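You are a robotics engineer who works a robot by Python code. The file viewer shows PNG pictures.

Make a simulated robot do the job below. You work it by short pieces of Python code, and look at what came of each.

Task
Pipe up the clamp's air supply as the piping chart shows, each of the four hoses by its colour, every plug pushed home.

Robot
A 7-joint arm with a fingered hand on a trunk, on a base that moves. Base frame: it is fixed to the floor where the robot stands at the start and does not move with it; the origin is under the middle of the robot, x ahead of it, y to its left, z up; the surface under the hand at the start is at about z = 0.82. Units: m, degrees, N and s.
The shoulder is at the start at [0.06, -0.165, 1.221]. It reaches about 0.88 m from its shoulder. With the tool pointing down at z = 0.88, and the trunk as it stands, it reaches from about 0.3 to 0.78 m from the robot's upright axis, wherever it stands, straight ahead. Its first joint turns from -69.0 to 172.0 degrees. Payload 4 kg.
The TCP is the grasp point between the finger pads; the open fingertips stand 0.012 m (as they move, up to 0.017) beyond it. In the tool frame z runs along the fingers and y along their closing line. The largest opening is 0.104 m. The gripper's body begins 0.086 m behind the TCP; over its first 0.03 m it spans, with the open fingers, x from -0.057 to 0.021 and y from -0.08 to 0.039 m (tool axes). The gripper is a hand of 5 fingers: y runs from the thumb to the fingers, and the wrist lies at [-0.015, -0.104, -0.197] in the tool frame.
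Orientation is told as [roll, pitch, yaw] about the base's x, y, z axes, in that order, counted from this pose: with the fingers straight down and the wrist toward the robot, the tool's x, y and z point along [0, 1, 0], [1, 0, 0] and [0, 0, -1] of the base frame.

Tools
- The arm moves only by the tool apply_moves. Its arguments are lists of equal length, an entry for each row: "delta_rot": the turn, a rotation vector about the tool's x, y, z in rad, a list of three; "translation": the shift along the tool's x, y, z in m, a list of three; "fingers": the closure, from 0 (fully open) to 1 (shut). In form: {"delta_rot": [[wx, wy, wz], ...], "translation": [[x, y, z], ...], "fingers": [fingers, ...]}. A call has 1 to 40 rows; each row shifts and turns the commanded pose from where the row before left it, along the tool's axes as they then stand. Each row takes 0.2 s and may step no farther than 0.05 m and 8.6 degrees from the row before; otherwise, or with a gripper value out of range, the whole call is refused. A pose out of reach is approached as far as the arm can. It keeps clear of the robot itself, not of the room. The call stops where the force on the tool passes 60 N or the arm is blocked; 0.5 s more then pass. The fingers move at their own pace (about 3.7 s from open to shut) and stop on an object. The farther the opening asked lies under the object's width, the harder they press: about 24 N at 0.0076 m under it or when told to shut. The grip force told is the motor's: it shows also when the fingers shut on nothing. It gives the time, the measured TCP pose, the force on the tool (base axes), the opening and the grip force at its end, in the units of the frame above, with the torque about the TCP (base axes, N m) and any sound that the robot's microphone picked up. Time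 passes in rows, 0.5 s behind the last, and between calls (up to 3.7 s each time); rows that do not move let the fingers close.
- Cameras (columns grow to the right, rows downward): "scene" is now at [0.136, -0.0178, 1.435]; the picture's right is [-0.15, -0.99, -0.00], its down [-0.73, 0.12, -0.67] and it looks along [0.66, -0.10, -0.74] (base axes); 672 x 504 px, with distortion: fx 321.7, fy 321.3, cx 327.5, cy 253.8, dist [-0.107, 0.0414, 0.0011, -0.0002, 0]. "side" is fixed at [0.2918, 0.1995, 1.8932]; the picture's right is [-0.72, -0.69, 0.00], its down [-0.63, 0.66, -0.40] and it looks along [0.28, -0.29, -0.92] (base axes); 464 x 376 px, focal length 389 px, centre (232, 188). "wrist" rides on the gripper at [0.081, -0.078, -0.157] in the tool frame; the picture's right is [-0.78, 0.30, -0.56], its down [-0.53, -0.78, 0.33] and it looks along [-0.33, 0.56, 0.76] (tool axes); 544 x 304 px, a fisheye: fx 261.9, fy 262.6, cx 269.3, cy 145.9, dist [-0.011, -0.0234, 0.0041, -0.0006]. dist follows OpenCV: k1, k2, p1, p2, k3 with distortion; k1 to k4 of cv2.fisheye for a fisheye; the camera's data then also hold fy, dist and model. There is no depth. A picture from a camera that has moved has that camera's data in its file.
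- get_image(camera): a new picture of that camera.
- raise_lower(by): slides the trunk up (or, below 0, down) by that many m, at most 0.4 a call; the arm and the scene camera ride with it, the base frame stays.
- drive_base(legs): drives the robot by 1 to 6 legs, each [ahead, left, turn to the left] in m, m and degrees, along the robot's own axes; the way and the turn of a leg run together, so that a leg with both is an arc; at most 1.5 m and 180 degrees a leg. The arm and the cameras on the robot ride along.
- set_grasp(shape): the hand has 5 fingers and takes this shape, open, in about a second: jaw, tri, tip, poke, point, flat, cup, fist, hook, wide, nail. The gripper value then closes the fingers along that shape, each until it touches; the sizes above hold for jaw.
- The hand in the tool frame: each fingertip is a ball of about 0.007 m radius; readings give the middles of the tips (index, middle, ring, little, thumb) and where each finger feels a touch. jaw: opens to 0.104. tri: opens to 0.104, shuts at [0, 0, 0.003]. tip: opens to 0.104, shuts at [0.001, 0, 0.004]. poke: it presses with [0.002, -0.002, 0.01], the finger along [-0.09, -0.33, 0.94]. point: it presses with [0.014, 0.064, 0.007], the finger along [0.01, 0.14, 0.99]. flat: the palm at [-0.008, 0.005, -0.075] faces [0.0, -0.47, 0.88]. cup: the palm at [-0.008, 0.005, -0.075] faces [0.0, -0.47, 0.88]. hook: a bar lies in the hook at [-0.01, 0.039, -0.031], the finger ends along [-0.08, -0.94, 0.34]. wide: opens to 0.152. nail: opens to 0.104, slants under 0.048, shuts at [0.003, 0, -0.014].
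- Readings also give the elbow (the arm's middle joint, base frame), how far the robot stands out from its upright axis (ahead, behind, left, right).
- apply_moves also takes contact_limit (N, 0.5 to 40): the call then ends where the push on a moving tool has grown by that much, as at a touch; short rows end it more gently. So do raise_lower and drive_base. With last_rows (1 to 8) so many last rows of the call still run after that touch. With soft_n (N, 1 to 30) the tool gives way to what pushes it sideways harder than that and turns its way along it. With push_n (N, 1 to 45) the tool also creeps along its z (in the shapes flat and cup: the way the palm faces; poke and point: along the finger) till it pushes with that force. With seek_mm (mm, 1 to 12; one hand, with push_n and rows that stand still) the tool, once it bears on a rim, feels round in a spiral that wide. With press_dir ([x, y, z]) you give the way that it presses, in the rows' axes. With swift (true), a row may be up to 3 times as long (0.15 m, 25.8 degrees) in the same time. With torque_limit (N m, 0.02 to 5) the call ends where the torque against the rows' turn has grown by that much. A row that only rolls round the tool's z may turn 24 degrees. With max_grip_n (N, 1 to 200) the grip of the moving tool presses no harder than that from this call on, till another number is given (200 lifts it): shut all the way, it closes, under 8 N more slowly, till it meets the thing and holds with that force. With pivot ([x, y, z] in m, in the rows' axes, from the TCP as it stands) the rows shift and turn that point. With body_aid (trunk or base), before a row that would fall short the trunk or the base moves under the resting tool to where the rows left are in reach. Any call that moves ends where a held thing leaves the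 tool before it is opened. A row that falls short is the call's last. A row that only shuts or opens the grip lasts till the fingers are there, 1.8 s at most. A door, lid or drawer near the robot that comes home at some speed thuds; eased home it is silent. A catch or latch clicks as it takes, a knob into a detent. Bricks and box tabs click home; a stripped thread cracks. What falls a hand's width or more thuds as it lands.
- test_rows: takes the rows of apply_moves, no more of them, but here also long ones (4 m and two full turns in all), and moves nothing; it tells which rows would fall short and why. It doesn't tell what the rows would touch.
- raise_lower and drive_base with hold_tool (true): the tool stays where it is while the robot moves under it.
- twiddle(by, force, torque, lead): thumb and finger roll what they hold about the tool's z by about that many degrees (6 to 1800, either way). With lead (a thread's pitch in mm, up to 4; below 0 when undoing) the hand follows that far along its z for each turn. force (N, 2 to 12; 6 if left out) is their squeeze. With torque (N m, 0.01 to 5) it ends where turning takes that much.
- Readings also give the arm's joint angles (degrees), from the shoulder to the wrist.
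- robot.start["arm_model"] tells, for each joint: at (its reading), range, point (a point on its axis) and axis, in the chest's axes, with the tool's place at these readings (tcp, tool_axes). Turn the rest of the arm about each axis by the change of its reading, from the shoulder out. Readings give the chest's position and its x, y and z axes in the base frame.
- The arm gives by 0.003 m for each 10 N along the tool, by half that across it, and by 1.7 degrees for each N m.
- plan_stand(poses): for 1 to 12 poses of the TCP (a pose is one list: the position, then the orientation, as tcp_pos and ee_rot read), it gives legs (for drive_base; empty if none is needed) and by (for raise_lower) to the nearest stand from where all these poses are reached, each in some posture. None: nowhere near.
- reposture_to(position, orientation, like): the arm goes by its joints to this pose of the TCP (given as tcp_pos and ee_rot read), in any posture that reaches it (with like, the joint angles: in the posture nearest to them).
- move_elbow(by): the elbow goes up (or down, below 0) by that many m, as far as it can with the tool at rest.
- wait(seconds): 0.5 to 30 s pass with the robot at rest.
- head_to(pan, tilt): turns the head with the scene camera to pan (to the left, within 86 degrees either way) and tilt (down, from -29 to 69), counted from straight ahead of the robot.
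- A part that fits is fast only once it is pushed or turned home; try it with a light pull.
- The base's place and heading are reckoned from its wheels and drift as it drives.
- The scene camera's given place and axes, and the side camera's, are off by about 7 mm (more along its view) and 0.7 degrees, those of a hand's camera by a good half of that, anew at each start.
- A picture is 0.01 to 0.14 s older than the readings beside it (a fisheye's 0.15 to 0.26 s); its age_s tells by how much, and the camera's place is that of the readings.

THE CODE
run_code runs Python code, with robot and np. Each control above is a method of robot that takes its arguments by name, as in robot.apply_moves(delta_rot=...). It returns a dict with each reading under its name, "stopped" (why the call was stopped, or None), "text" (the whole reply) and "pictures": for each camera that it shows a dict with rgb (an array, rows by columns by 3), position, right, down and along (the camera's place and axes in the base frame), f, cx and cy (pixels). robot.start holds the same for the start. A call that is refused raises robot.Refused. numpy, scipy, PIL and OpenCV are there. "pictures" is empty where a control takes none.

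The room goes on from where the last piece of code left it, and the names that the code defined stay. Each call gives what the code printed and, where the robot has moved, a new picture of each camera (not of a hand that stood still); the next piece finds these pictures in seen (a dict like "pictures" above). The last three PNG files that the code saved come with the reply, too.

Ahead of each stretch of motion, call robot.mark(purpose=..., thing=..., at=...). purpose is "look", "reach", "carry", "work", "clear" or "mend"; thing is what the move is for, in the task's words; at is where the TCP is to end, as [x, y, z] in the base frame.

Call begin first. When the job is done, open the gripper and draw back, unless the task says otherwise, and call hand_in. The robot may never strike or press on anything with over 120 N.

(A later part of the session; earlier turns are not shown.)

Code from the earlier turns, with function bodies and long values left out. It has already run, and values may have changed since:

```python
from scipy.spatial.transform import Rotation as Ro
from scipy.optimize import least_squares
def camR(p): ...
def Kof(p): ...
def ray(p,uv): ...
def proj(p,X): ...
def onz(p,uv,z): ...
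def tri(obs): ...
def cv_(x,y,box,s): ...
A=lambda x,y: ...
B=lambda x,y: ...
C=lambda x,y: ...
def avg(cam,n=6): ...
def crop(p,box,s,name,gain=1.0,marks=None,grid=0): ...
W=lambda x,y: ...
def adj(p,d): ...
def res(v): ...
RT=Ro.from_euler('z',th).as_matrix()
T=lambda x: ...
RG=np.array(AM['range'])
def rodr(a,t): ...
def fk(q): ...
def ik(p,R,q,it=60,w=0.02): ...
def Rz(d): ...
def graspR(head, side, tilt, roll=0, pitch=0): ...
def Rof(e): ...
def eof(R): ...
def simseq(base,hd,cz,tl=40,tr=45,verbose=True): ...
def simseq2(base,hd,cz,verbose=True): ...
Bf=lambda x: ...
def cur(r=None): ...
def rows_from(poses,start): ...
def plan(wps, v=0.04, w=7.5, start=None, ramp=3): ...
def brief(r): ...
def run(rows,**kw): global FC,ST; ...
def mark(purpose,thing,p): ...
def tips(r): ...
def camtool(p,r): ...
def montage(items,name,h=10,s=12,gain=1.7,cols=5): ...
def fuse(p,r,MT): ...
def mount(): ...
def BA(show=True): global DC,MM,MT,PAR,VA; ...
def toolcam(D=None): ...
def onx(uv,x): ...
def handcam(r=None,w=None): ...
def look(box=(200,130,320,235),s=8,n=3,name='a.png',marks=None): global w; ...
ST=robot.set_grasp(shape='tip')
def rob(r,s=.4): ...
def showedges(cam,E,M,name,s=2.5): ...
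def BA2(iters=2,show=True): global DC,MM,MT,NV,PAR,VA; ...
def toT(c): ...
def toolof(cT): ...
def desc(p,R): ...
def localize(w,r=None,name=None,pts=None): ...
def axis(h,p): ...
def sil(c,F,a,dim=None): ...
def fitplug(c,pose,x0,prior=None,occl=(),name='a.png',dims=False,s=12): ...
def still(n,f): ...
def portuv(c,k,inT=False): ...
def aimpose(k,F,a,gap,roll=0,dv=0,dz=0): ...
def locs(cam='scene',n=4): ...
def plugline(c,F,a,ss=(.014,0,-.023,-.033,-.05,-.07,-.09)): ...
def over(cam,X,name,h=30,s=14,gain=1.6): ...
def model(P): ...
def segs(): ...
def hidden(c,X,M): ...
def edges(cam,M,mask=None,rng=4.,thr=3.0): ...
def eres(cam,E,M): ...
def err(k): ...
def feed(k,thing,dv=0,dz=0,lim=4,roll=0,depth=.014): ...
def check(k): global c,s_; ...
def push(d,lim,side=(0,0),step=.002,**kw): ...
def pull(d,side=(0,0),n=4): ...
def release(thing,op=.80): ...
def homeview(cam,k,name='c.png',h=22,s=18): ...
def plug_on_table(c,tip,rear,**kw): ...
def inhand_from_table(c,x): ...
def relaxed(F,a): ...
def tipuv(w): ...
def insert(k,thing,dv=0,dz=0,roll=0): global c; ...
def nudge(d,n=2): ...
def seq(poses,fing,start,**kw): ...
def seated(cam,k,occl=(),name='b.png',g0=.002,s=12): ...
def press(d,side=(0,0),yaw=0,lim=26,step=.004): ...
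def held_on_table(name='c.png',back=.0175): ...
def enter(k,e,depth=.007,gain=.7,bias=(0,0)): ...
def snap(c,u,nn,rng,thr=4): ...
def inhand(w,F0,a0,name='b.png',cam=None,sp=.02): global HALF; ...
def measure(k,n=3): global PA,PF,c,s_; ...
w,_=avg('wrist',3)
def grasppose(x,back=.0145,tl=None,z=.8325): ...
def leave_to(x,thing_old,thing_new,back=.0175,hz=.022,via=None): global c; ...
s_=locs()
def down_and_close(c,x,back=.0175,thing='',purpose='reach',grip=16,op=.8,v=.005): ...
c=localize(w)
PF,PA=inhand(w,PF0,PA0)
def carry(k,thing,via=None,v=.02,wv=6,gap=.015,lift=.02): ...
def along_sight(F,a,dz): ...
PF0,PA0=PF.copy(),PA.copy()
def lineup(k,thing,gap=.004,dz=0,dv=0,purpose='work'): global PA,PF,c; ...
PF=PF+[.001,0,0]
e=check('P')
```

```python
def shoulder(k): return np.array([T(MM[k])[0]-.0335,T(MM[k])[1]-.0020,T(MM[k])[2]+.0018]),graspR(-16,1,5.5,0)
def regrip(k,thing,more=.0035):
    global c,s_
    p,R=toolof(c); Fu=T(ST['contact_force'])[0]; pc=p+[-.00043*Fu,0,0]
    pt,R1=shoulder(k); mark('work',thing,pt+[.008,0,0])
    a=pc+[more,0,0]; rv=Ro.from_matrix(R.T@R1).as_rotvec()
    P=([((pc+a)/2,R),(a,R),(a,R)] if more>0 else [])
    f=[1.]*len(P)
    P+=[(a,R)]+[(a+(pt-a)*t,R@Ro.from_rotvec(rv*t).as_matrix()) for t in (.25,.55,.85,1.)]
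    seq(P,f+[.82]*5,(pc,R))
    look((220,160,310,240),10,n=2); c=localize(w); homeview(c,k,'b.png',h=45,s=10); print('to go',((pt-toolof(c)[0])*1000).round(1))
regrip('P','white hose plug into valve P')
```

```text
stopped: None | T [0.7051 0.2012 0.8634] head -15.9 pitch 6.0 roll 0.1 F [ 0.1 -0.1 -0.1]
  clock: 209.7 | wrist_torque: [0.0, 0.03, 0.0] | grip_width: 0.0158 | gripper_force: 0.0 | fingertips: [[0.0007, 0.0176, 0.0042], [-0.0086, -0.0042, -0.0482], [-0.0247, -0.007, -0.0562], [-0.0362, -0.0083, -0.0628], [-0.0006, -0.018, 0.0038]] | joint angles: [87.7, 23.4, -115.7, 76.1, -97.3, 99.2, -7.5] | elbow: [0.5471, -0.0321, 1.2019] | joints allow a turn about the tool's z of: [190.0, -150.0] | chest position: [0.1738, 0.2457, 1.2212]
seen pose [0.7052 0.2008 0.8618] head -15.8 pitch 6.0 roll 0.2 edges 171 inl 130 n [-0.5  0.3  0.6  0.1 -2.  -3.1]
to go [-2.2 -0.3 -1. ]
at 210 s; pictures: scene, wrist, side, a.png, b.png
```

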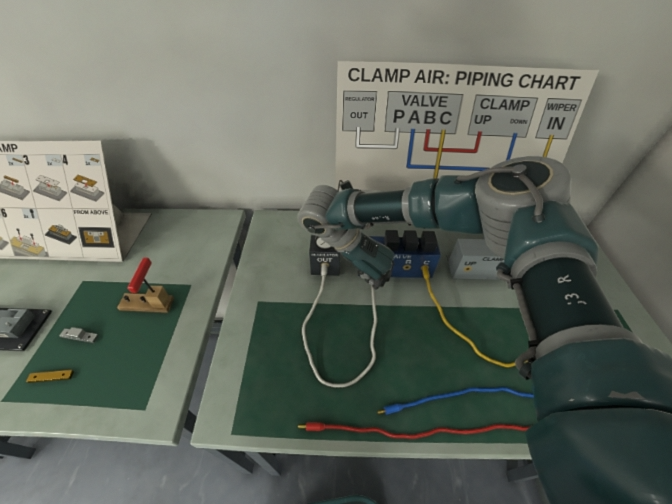

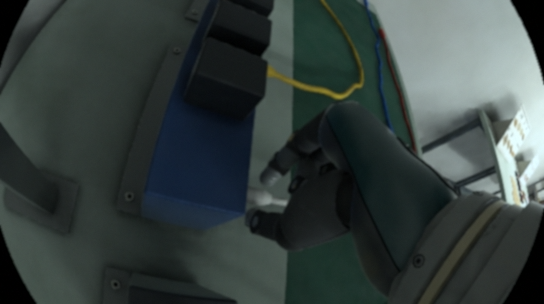

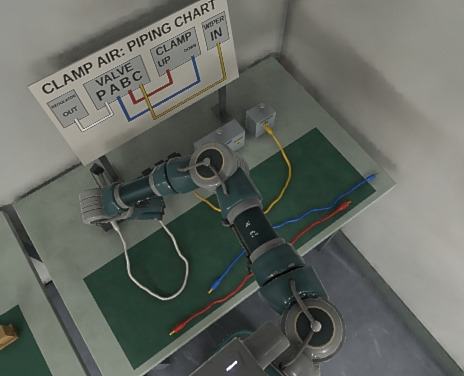

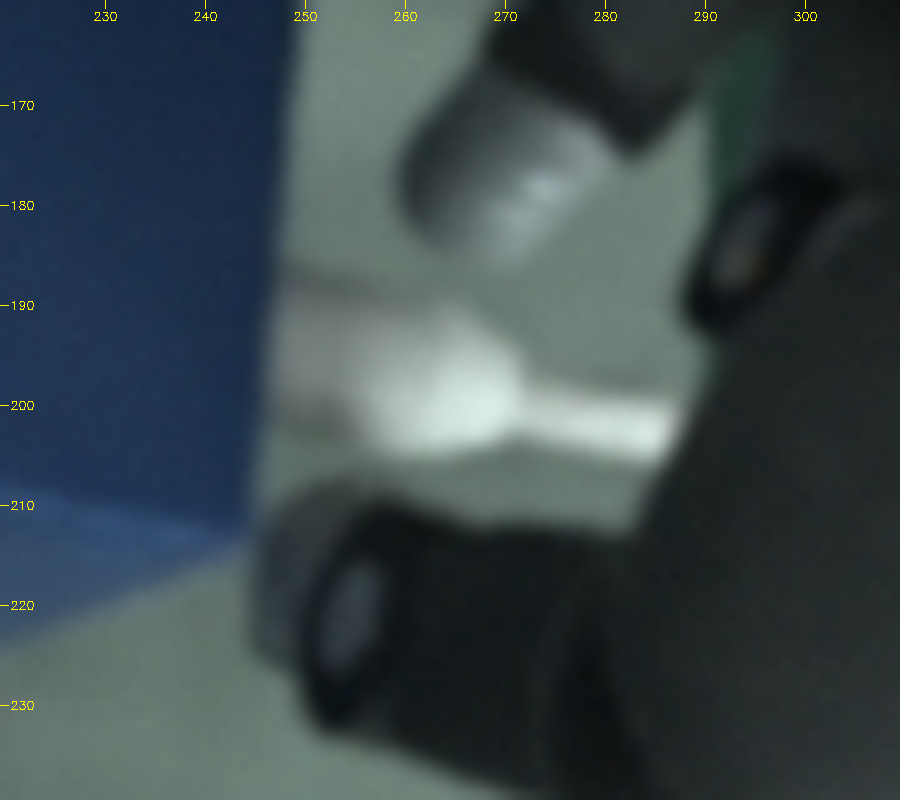

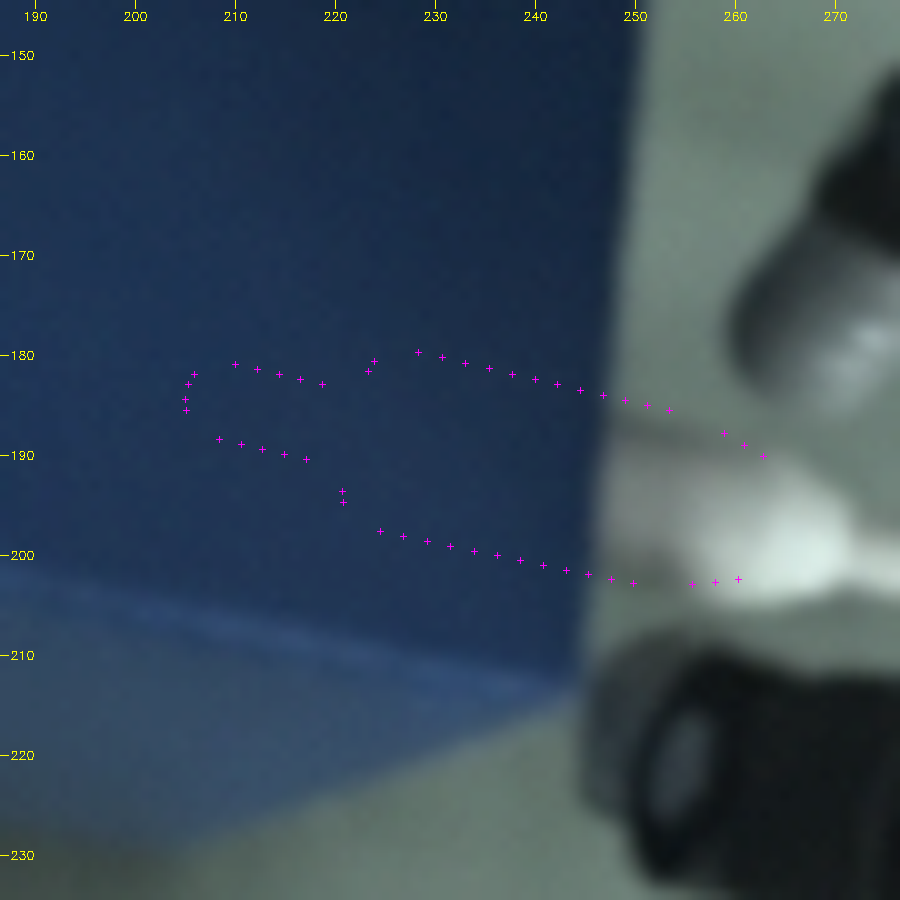

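```python
def seat(k,d=(0,0,0),dist=.0155):
    global c
    p,R=toolof(c); seq([(p+np.array(d),R)]*2,[.82,1.],(p,R),max_grip_n=200)
    r=press(dist,side=(0,.0008),yaw=0,lim=21)
    look((220,160,310,240),10,n=2); c=localize(w); homeview(c,k,'b.png',h=45,s=10); return 'snap' in r['text']
ok=seat('P',(-.0012,0,-.0006)); print(ok)
```

```text
stopped: None | T [0.7034 0.2011 0.8615] head -15.9 pitch 5.9 roll 0.1 F [-1.9  0.1  0.6]
  clock: 211.2 | wrist_torque: [-0.04, 0.02, -0.02] | grip_width: 0.0039 | gripper_force: 24.0 | fingertips: [[0.0023, 0.0082, 0.004], [-0.0073, -0.0043, -0.0537], [-0.0255, -0.0074, -0.0608], [-0.0364, -0.0072, -0.0675], [-0.0027, -0.009, 0.0019]] | touch: [[0.0022, 0.0045, 0.002], -, -, -, [0.0002, -0.006, 0.0007]] | joint angles: [87.6, 23.5, -115.8, 76.2, -97.3, 99.1, -7.4] | elbow: [0.549, -0.0369, 1.1992] | joints allow a turn about the tool's z of: [190.0, -150.0] | chest position: [0.1734, 0.2456, 1.2211]
stopped: None | T [0.7118 0.2015 0.8596] head -16.0 pitch 5.4 roll -0.2 F [-17.1  -1.1  -0.1]
  clock: 212.6 | wrist_torque: [0.02, 0.01, -0.14] | grip_width: 0.0032 | gripper_force: 24.1 | fingertips: [[0.0006, 0.0105, 0.0038], [-0.0077, -0.0036, -0.0598], [-0.0252, -0.0047, -0.065], [-0.037, -0.0061, -0.0714], [-0.0102, -0.006, 0.0006]] | touch: [[0.0001, 0.0074, 0.0025], -, -, -, [-0.0065, -0.0019, 0.0005]] | joint angles: [86.9, 22.0, -115.7, 72.1, -97.0, 99.0, -10.2] | elbow: [0.5503, -0.0284, 1.1937] | joints allow a turn about the tool's z of: [190.0, -150.0] | chest position: [0.1702, 0.2461, 1.2208]
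seen pose [0.7103 0.2014 0.8595] head -16.1 pitch 5.4 roll -0.1 edges 114 inl 71 n [ 1.8 -0.1  0.7 -1.5 -1.8  0.6]
False
at 213 s; pictures: scene, wrist, side, a.png, b.png
```

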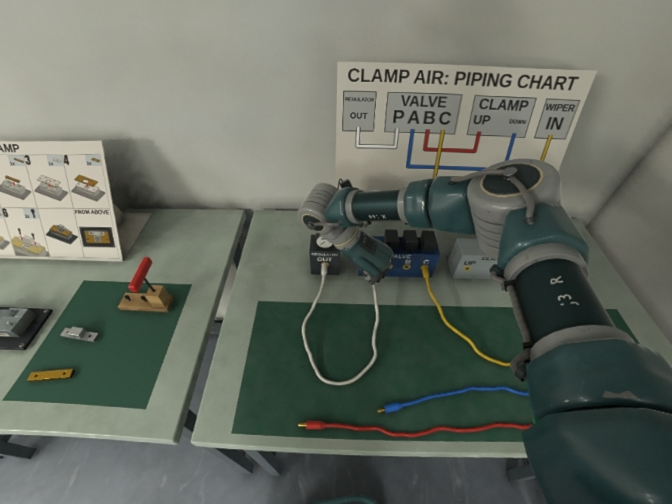

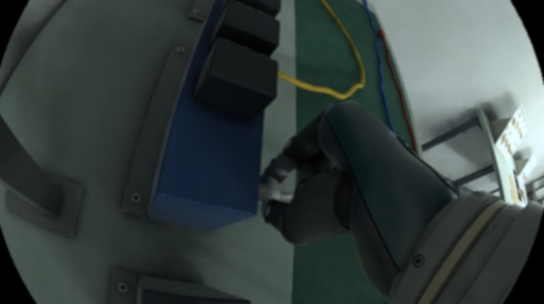

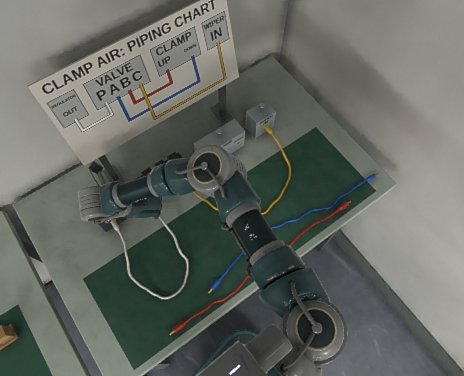

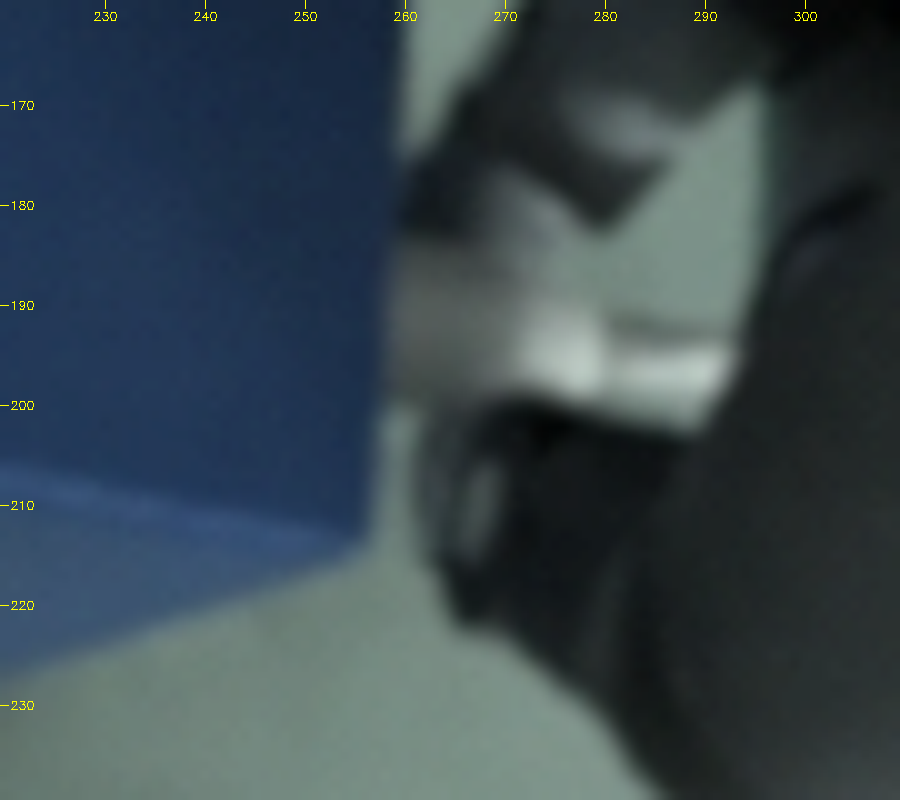

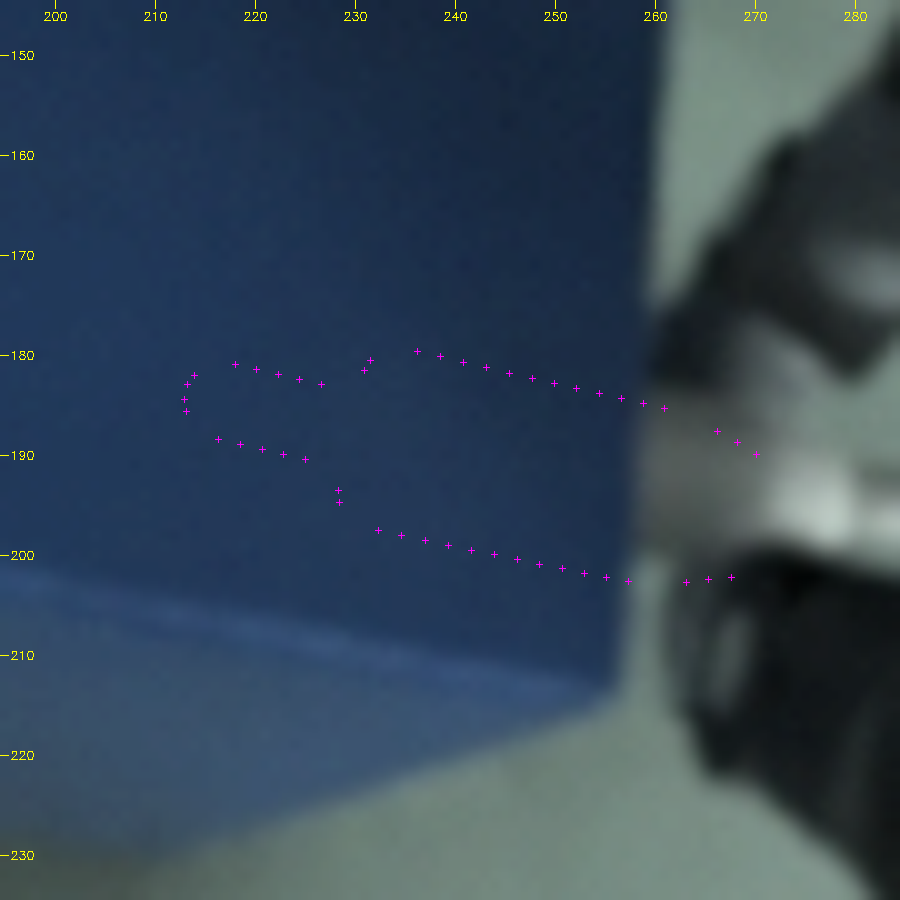

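```python
p,R=toolof(c)
r=seq([(p+[.0005,.0015,0],R),(p+[.0015,.003,0],R),(p+[.003,.0035,0],R)],[1.]*3,(p,R),contact_limit=14)
look((220,160,310,240),10,n=2); c=localize(w); homeview(c,'P','b.png',h=45,s=10);
```

```text
stopped: None | T [0.715  0.2024 0.8576] head -16.2 pitch 5.3 roll -0.2 F [-20.  -3.   0.]
  clock: 213.5 | wrist_torque: [0.03, -0.03, -0.2] | grip_width: 0.0028 | gripper_force: 24.3 | fingertips: [[0.001, 0.011, 0.005], [-0.0077, -0.0036, -0.0598], [-0.0252, -0.0047, -0.065], [-0.037, -0.0061, -0.0714], [-0.0114, -0.0054, -0.0002]] | touch: [[-0.0005, 0.0082, 0.0008], -, -, -, [-0.0073, -0.0016, -0.0008]] | joint angles: [86.7, 21.3, -115.7, 70.7, -96.9, 99.0, -10.8] | elbow: [0.5515, -0.0232, 1.1921] | joints allow a turn about the tool's z of: [190.0, -150.0] | chest position: [0.1687, 0.246, 1.2207]
seen pose [0.7132 0.2024 0.8588] head -16.3 pitch 5.3 roll -0.1 edges 108 inl 78 n [ 1.9 -0.2  0.4 -1.5  0.4  0.1]
at 214 s; pictures: scene, wrist, side, a.png, b.png
```

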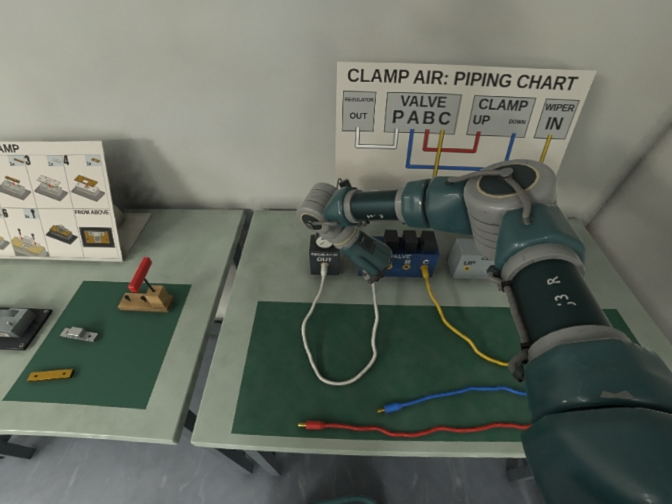

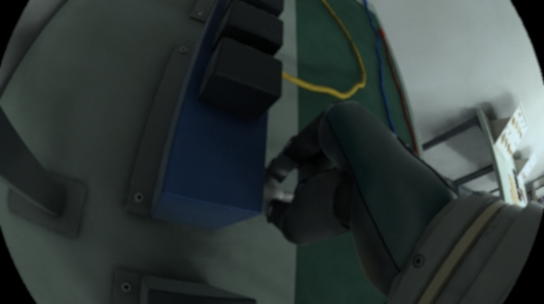

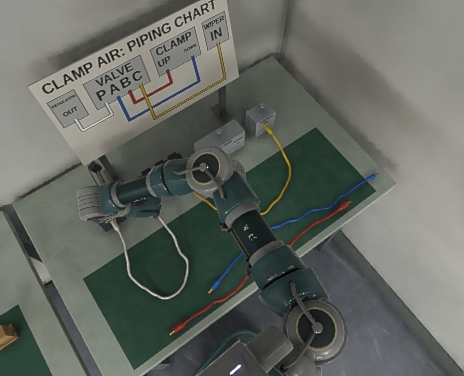

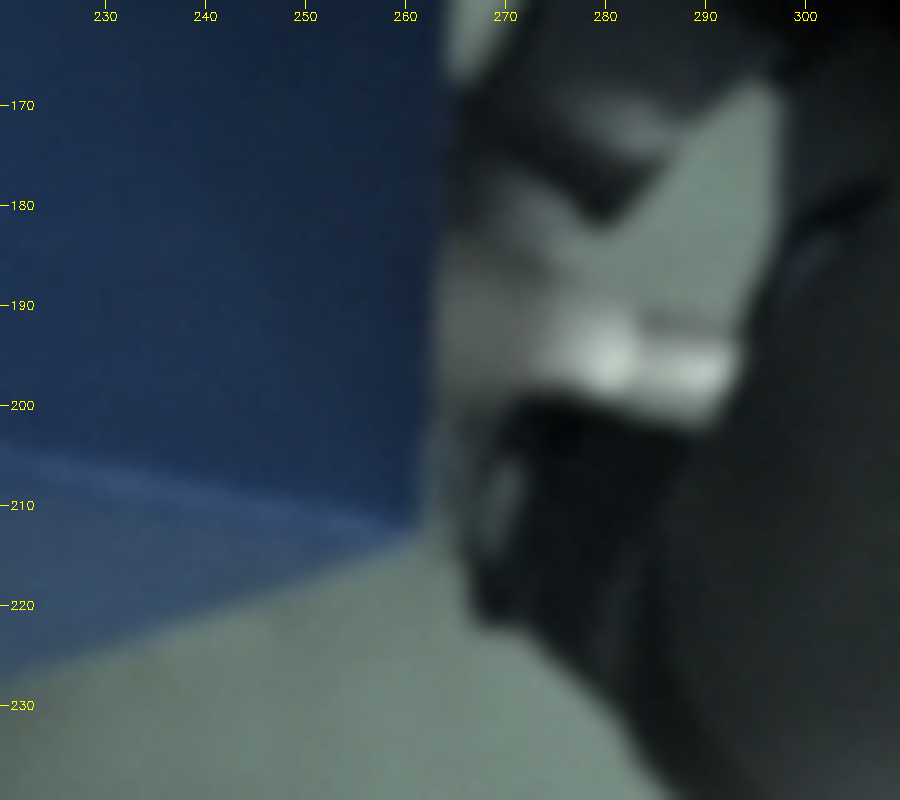

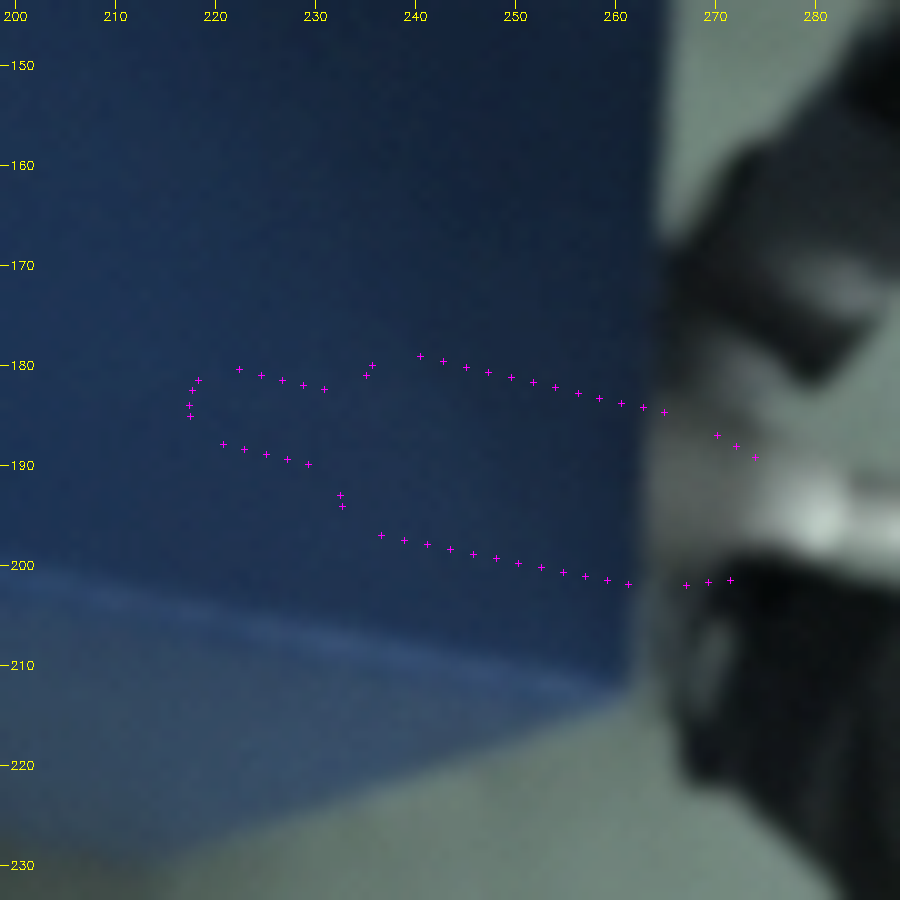

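```python
p,R=toolof(c)
r=seq([(p+[.0003,.002,.0003],R),(p+[.0008,.004,.0006],R),(p+[.0015,.006,.001],R)],[1.]*3,(p,R),contact_limit=14)
look((220,160,310,240),10,n=2); c=localize(w); homeview(c,'P','b.png',h=45,s=10);
```

```text
stopped: None | T [0.7181 0.2066 0.8602] head -16.3 pitch 5.5 roll -0.3 F [-14.2  -7.5  -0.9]
  clock: 214.5 | wrist_torque: [0.05, -0.01, -0.19] | grip_width: 0.0028 | gripper_force: 23.9 | fingertips: [[0.0016, 0.0121, 0.0048], [-0.0077, -0.0036, -0.0598], [-0.0252, -0.0047, -0.065], [-0.037, -0.0061, -0.0714], [-0.0097, -0.0029, -0.0006]] | touch: [[0.0, 0.0102, 0.0012], -, -, -, [-0.0091, 0.0001, -0.0011]] | joint angles: [86.6, 20.4, -115.5, 69.6, -96.8, 99.3, -10.8] | elbow: [0.554, -0.0162, 1.191] | joints allow a turn about the tool's z of: [190.0, -150.0] | chest position: [0.1713, 0.2445, 1.221] | heard: snap
seen pose [0.7171 0.2062 0.8595] head -16.2 pitch 5.5 roll -0.3 edges 121 inl 81 n [ 1.  -0.5  0.8  0.3 -2.   0.3]
at 215 s; pictures: scene, wrist, side, a.png, b.png
```

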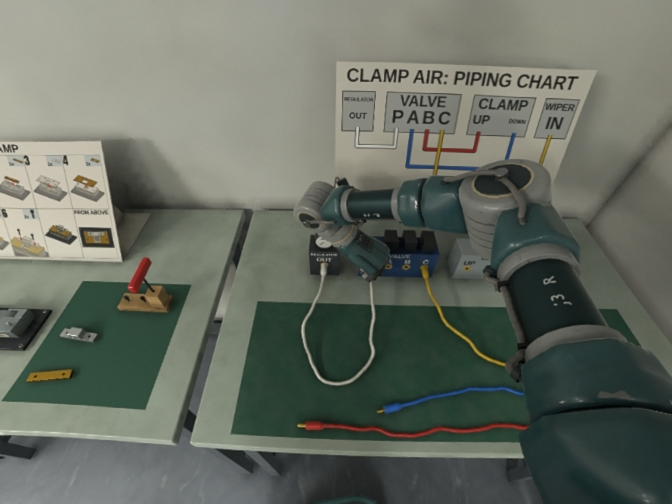

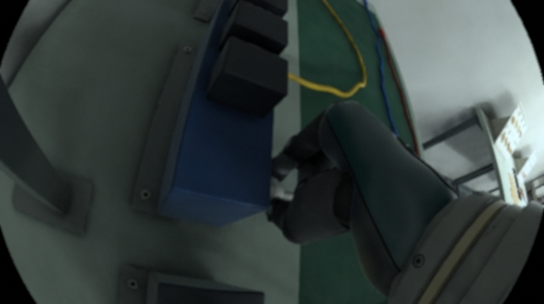

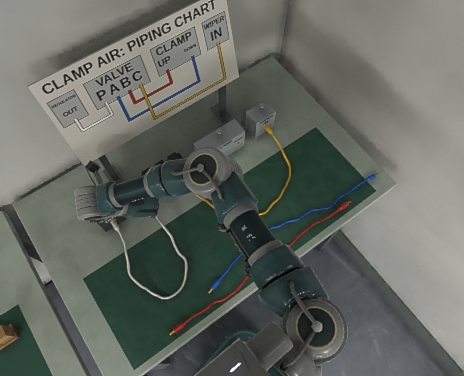

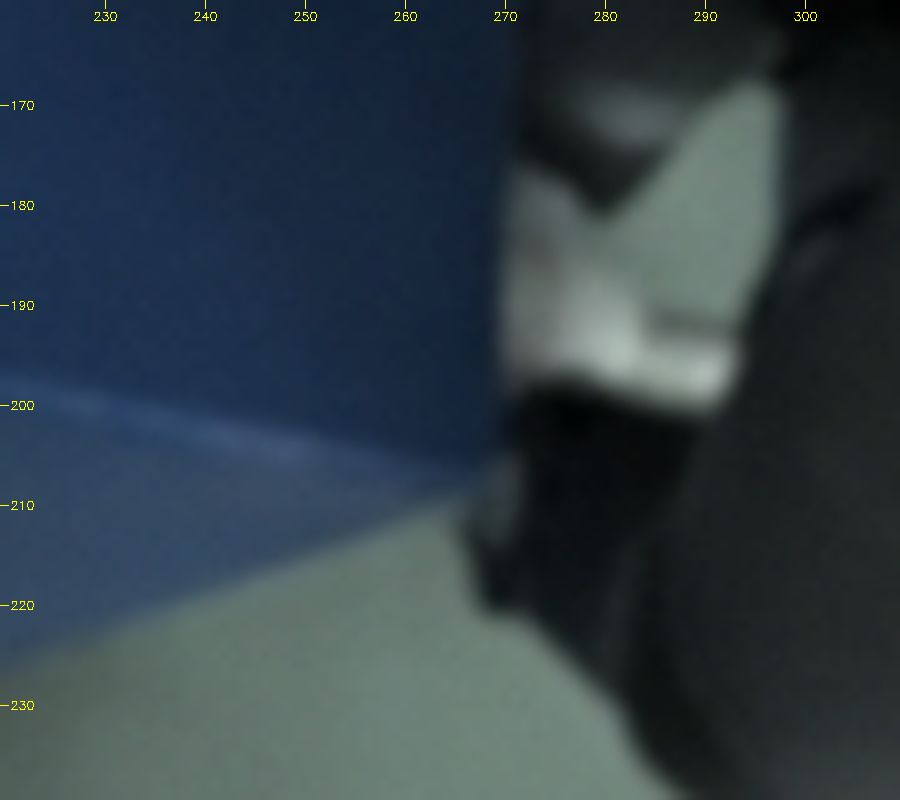

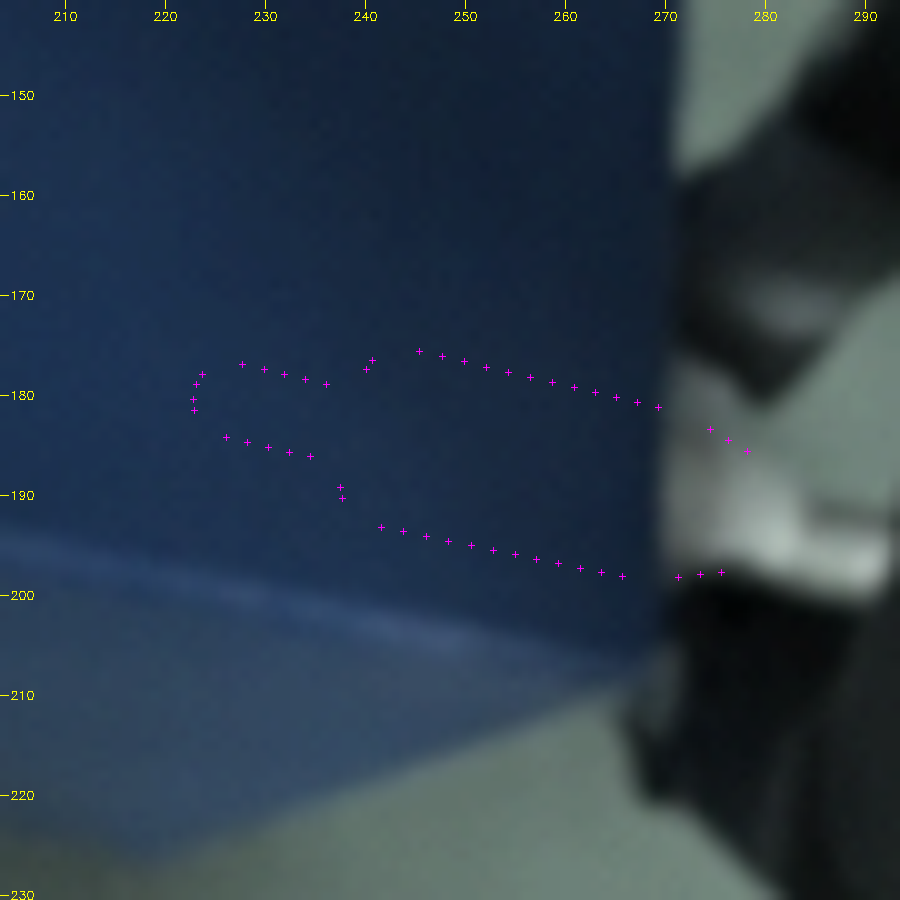

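```python
r=pull(.012,side=(-.0075,0))
look((220,160,310,240),10,n=2); c=localize(w); homeview(c,'P','b.png',h=45,s=10)
s_=locs(); COL='b'; x=plug_on_table(s_,(378,412),(402,407),name='c.png')
```

```text
stopped: None | T [0.715  0.2041 0.8608] head -15.9 pitch 6.1 roll 0.2 F [ 6.5 -1.9 -1.8]
  clock: 215.8 | wrist_torque: [0.0, 0.03, -0.06] | grip_width: 0.0027 | gripper_force: 24.0 | fingertips: [[0.0023, 0.01, 0.0041], [-0.0077, -0.0036, -0.0598], [-0.0255, -0.0039, -0.0655], [-0.037, -0.0061, -0.0714], [-0.0081, -0.0049, 0.0014]] | touch: [[0.0005, 0.0078, 0.0013], -, -, -, [-0.0049, -0.0027, 0.0005]] | joint angles: [87.4, 22.5, -115.5, 73.9, -97.5, 99.0, -8.5] | elbow: [0.5501, -0.0311, 1.1982] | joints allow a turn about the tool's z of: [190.0, -150.0] | chest position: [0.1752, 0.245, 1.2209]
seen pose [0.7135 0.2044 0.86  ] head -15.9 pitch 6.2 roll 0.3 edges 120 inl 81 n [ 0.8  0.3  1.1 -0.5 -1.6  0.8]
plug front u,v,head [  0.427    0.1875 101.7389]
at 216 s; pictures: scene, wrist, side, a.png, b.png, c.png
```

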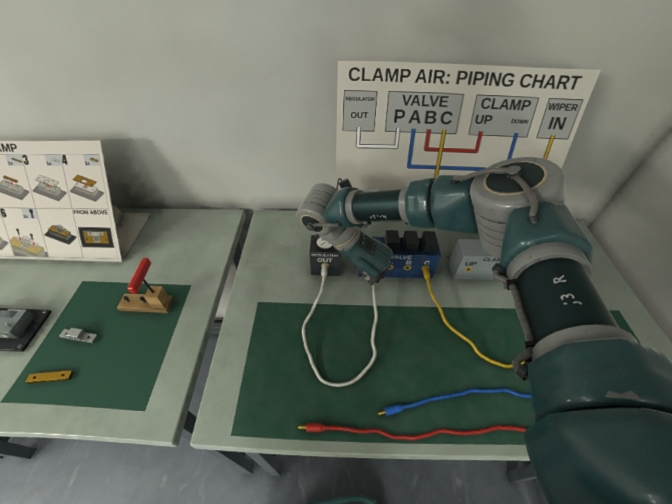

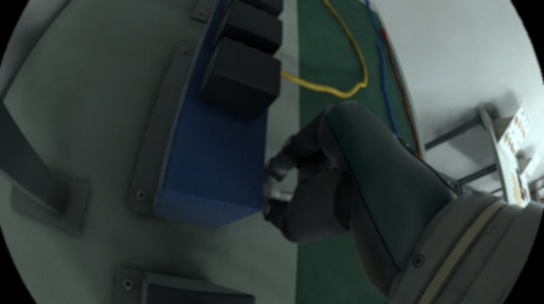

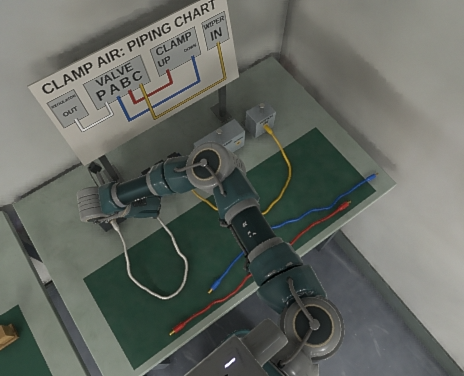

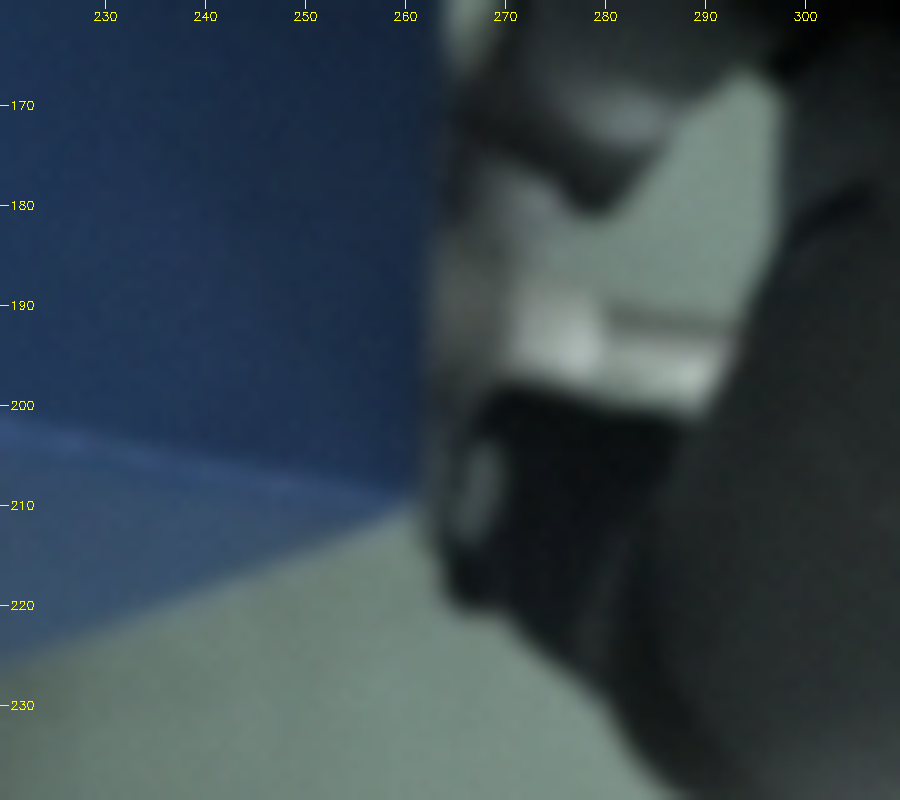

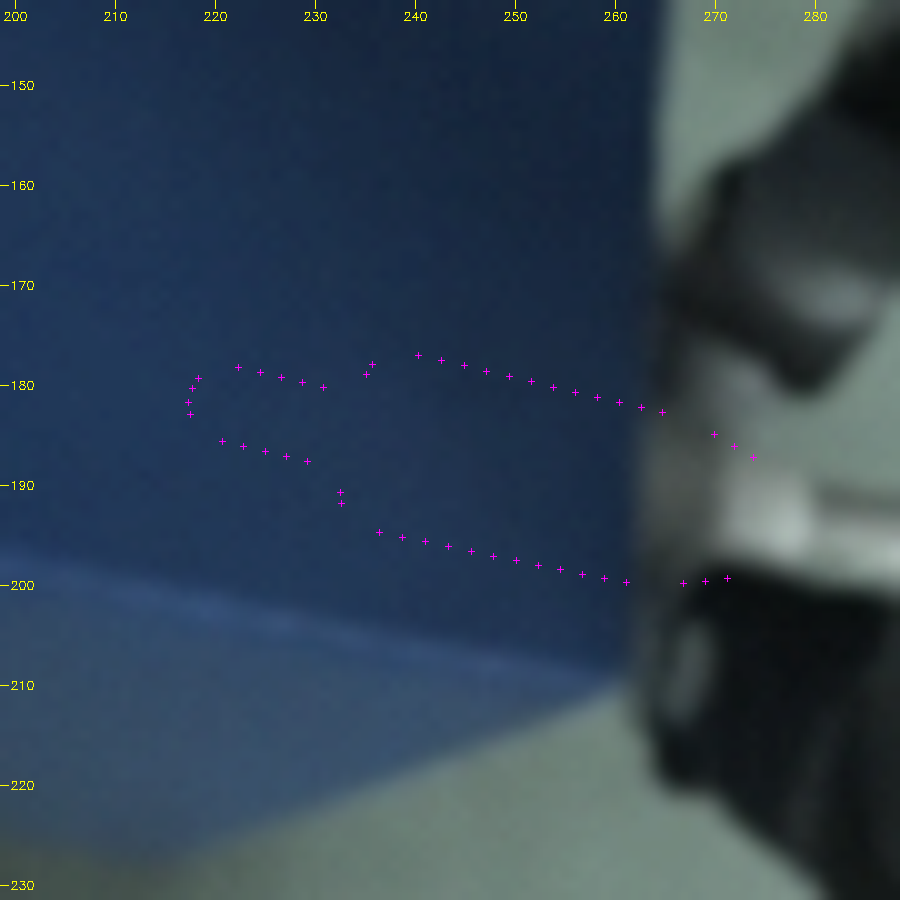

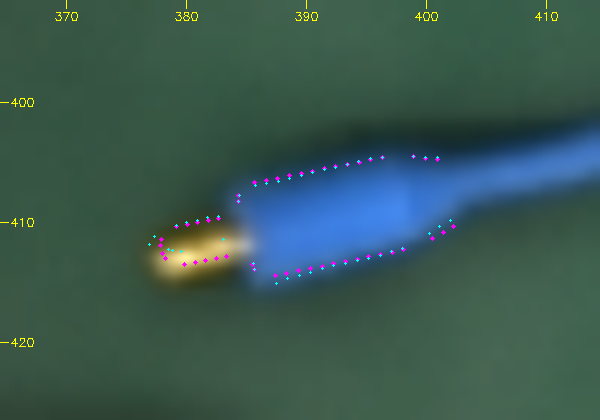

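```python
p,R=toolof(c); pg,Rg=grasppose(x,.0175); print(pg)
wps=[(p+[-.006,0,.022],R,.8),(pg+[0,0,.045],Rg,.8),(pg+[0,0,.0],Rg,.8)]
rows,poses=plan(wps,v=.03,w=8,start=(p,R),ramp=3)
t=robot.test_rows(**rows); print(len(poses),t['text'])
sd=locs('side'); crop(sd,(150,130,400,350),4,'a.png',1.2,None,10)
```

```text
[0.4318 0.1703 0.8325]
19 would fall short: row 12, 13, 14, 15, 16 (row 12: joint 4 at its end (1 is at the shoulder); short by 0.013 m and 4.0 degrees; the last pose is in reach with the trunk moved by 0.05 m; with body_aid the robot looks for a place from which the rows are in reach)
fingertips at the last pose, as now bent (base frame): [[0.463, 0.091, 0.833], [0.45, 0.077, 0.895], [0.449, 0.059, 0.9], [0.447, 0.047, 0.905], [0.449, 0.081, 0.835]]
at 216 s; pictures: scene, wrist, side, a.png
```

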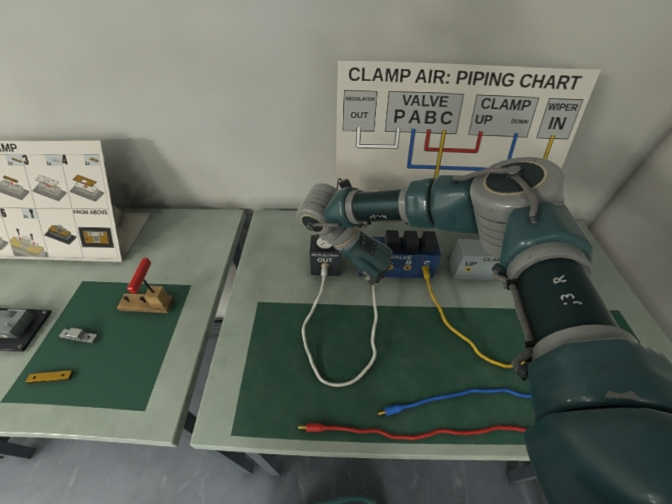

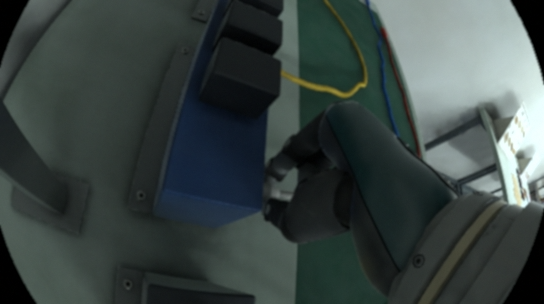

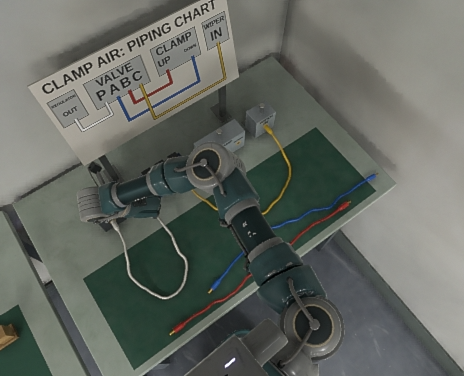

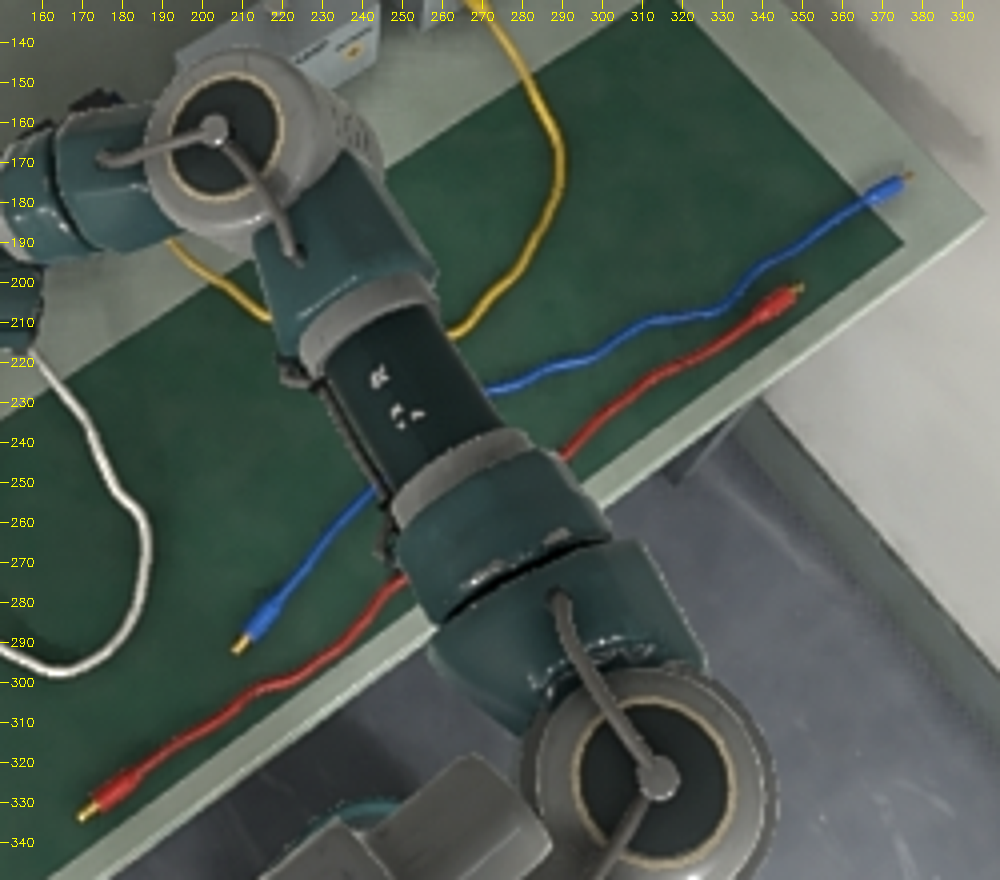

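```python
print(RG.T)
def sim3(cz,dx=0):
    pc=np.array(ST['chest_position'] if 'chest_position' in ST else ST['chest position'],float); pc[2]=cz; pc[0]+=dx; Rc=Rz(.4)
    S_=[('bLh',(.432,.170,.875),102),('bL',(.432,.170,.832),102),('Ah',(.66,.158,.867),0),('A',(.72,.158,.862),-10),('bRh',(.47,-.25,.87),-70),('bR',(.47,-.25,.832),-70),('DOWN',(.72,-.127,.862),-10),
        ('rLh',(.39,.31,.875),90),('rL',(.39,.31,.832),90),('B',(.72,.117,.862),-10),('rRh',(.42,-.15,.87),-80),('rR',(.42,-.15,.832),-80),('UP',(.72,-.027,.862),-10)]
    q=np.array(ST['joint angles'] if 'joint angles' in ST else ST['joint_angles'],float); p,R,_,_=fk(q)
    for n,P,h in S_:
        P=Rc.T@(Bf(np.array(P))-pc); Rr=Rc.T@RT@graspR(h,1,4); rv=Ro.from_matrix(Rr@R.T).as_rotvec(); me=0
        for s in np.linspace(0,1,9)[1:]:
            q,e,ps=ik(p+(P-p)*s,Ro.from_rotvec(rv*s).as_matrix()@R,q,20,.3); me=max(me,e)
        p,R=P,Rr; print(n,np.round(q),'err',round(me,4),'margin',round(np.minimum(q-RG[:,0],RG[:,1]-q).min()),'elb',np.round(T(Rc@ps[3]+pc),2))
print([k for k in ST])
sim3(1.221+.055)
```

```text
[[ -66.  -23. -147.    2. -164. -115. -172.]
 [ 170.  147.  147.  144.  164.  115.  172.]]
['stopped', 'text', 'clock', 'tcp_pos', 'ee_rot', 'contact_force', 'wrist_torque', 'grip_width', 'gripper_force', 'shape', 'fingertips', 'touch', 'joint angles', 'elbow', "joints allow a turn about the tool's z of", 'trunk travel left (down, up)', 'robot x, y, heading', 'stands out', 'chest position', 'chest axes', 'head pan, tilt', 'pictures']
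bLh [  42.   74. -103.  144. -164.   70.  -82.] err 0.1296 margin 0 elb [ 0.35 -0.18  1.19]
bL [ -37.   40.  -14.  139. -164.   59. -137.] err 0.1308 margin 0 elb [ 0.12 -0.12  1.06]
Ah [  82.   34. -116.   92. -113.   95.  -13.] err 0.1258 margin 20 elb [0.53 0.01 1.23]
A [  80.   27. -114.   72. -107.   94.  -18.] err 0.0 margin 21 elb [0.54 0.04 1.22]
bRh [ 48.  88. -85.  86. -99.  89.  -7.] err 0.0 margin 26 elb [ 0.3  -0.2   1.26]
bR [  34.   84.  -74.   81. -100.   86.   -7.] err 0.0 margin 29 elb [ 0.31 -0.2   1.23]
DOWN [  71.   59. -101.   71. -123.   83.  -44.] err 0.0 margin 32 elb [ 0.45 -0.12  1.21]
rLh [  82.    6. -141.  139. -155.  100.  -18.] err 0.0 margin 5 elb [0.55 0.16 1.21]
rL [  76.    6. -144.  133. -160.   98.  -19.] err 0.0 margin 3 elb [0.54 0.16 1.18]
B [  79.   33. -113.   74. -109.   93.  -20.] err 0.0 margin 22 elb [0.53 0.01 1.22]
rRh [ 44.  91. -84. 105. -93.  88.  17.] err 0.0 margin 27 elb [ 0.29 -0.21  1.27]
rR [ 25.  86. -68. 100. -95.  85.  17.] err 0.0 margin 30 elb [ 0.3  -0.2   1.24]
UP [  76.   51. -107.   77. -119.   89.  -33.] err 0.0 margin 26 elb [ 0.48 -0.08  1.21]
at 216 s; pictures: none, as the robot has not moved
```

```python
def best(P,R,cz=None,dx=0,n=12):
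    pc=np.array(ST['chest position'],float); pc[2]=cz or pc[2]; pc[0]+=dx; Rc=Rz(.4)
    P=Rc.T@(Bf(np.array(P))-pc); Rr=Rc.T@RT@R; out=[]; rs=np.random.RandomState(0)
    def f(q):
        p,R_,_,_=fk(q); m=np.minimum(q-RG[:,0],RG[:,1]-q)
        return np.r_[(p-P)*1000,np.degrees(Ro.from_matrix(R_@Rr.T).as_rotvec())*3,.5*np.exp(-m/10)]
    for i in range(n):
        q_=np.clip(np.array([80,25,-125,125,-140,90,-30.])+rs.randn(7)*20,RG[:,0]+1,RG[:,1]-1)
        o=least_squares(f,q_,bounds=(RG[:,0],RG[:,1]),max_nfev=80); out.append((o.cost,o.x))
    out.sort(key=lambda a:a[0]); return round(out[0][0],3),np.round(out[0][1])
for cz in (1.221,1.27):
    for h in (102,92):
        for z in (.832,.86): print(cz,h,z,best((.432,.170,z),graspR(h,1,4,-1),cz,n=4))
    for z in (.832,.86): print(cz,'rL',z,best((.39,.31,z),graspR(90,1,4,-1),cz,n=4))
```

```text
1.221 102 0.832 (98.649, array([ -39.,   14.,    5.,  144., -164.,   67., -172.]))
1.221 102 0.86 (582.957, array([ -36.,   35.,    1.,  144., -159.,   65., -153.]))
1.221 92 0.832 (317.243, array([ -39.,    6.,    9.,  144., -164.,   67., -172.]))
1.221 92 0.86 (857.073, array([ -33.,    6.,    9.,  144., -164.,   75., -172.]))
1.221 rL 0.832 (0.122, array([  82.,    7., -139.,  141., -154.,  103.,  -19.]))
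1.221 rL 0.86 (6.023, array([  83.,    8., -134.,  144., -150.,  105.,  -21.]))
1.27 102 0.832 (64.01, array([ -41.,   15.,    3.,  138., -164.,   58., -172.]))
1.27 102 0.86 (47.018, array([ -40.,   14.,    5.,  143., -164.,   64., -172.]))
1.27 92 0.832 (821.687, array([  84.,   38., -147.,  138., -164.,   84.,  -42.]))
1.27 92 0.86 (655.74, array([  88.,   41., -147.,  143., -164.,   85.,  -44.]))
1.27 rL 0.832 (0.14, array([  76.,    7., -143.,  134., -160.,  100.,  -20.]))
1.27 rL 0.86 (0.114, array([  79.,    7., -141.,  138., -157.,  102.,  -20.]))
at 216 s; pictures: none, as the robot has not moved
```

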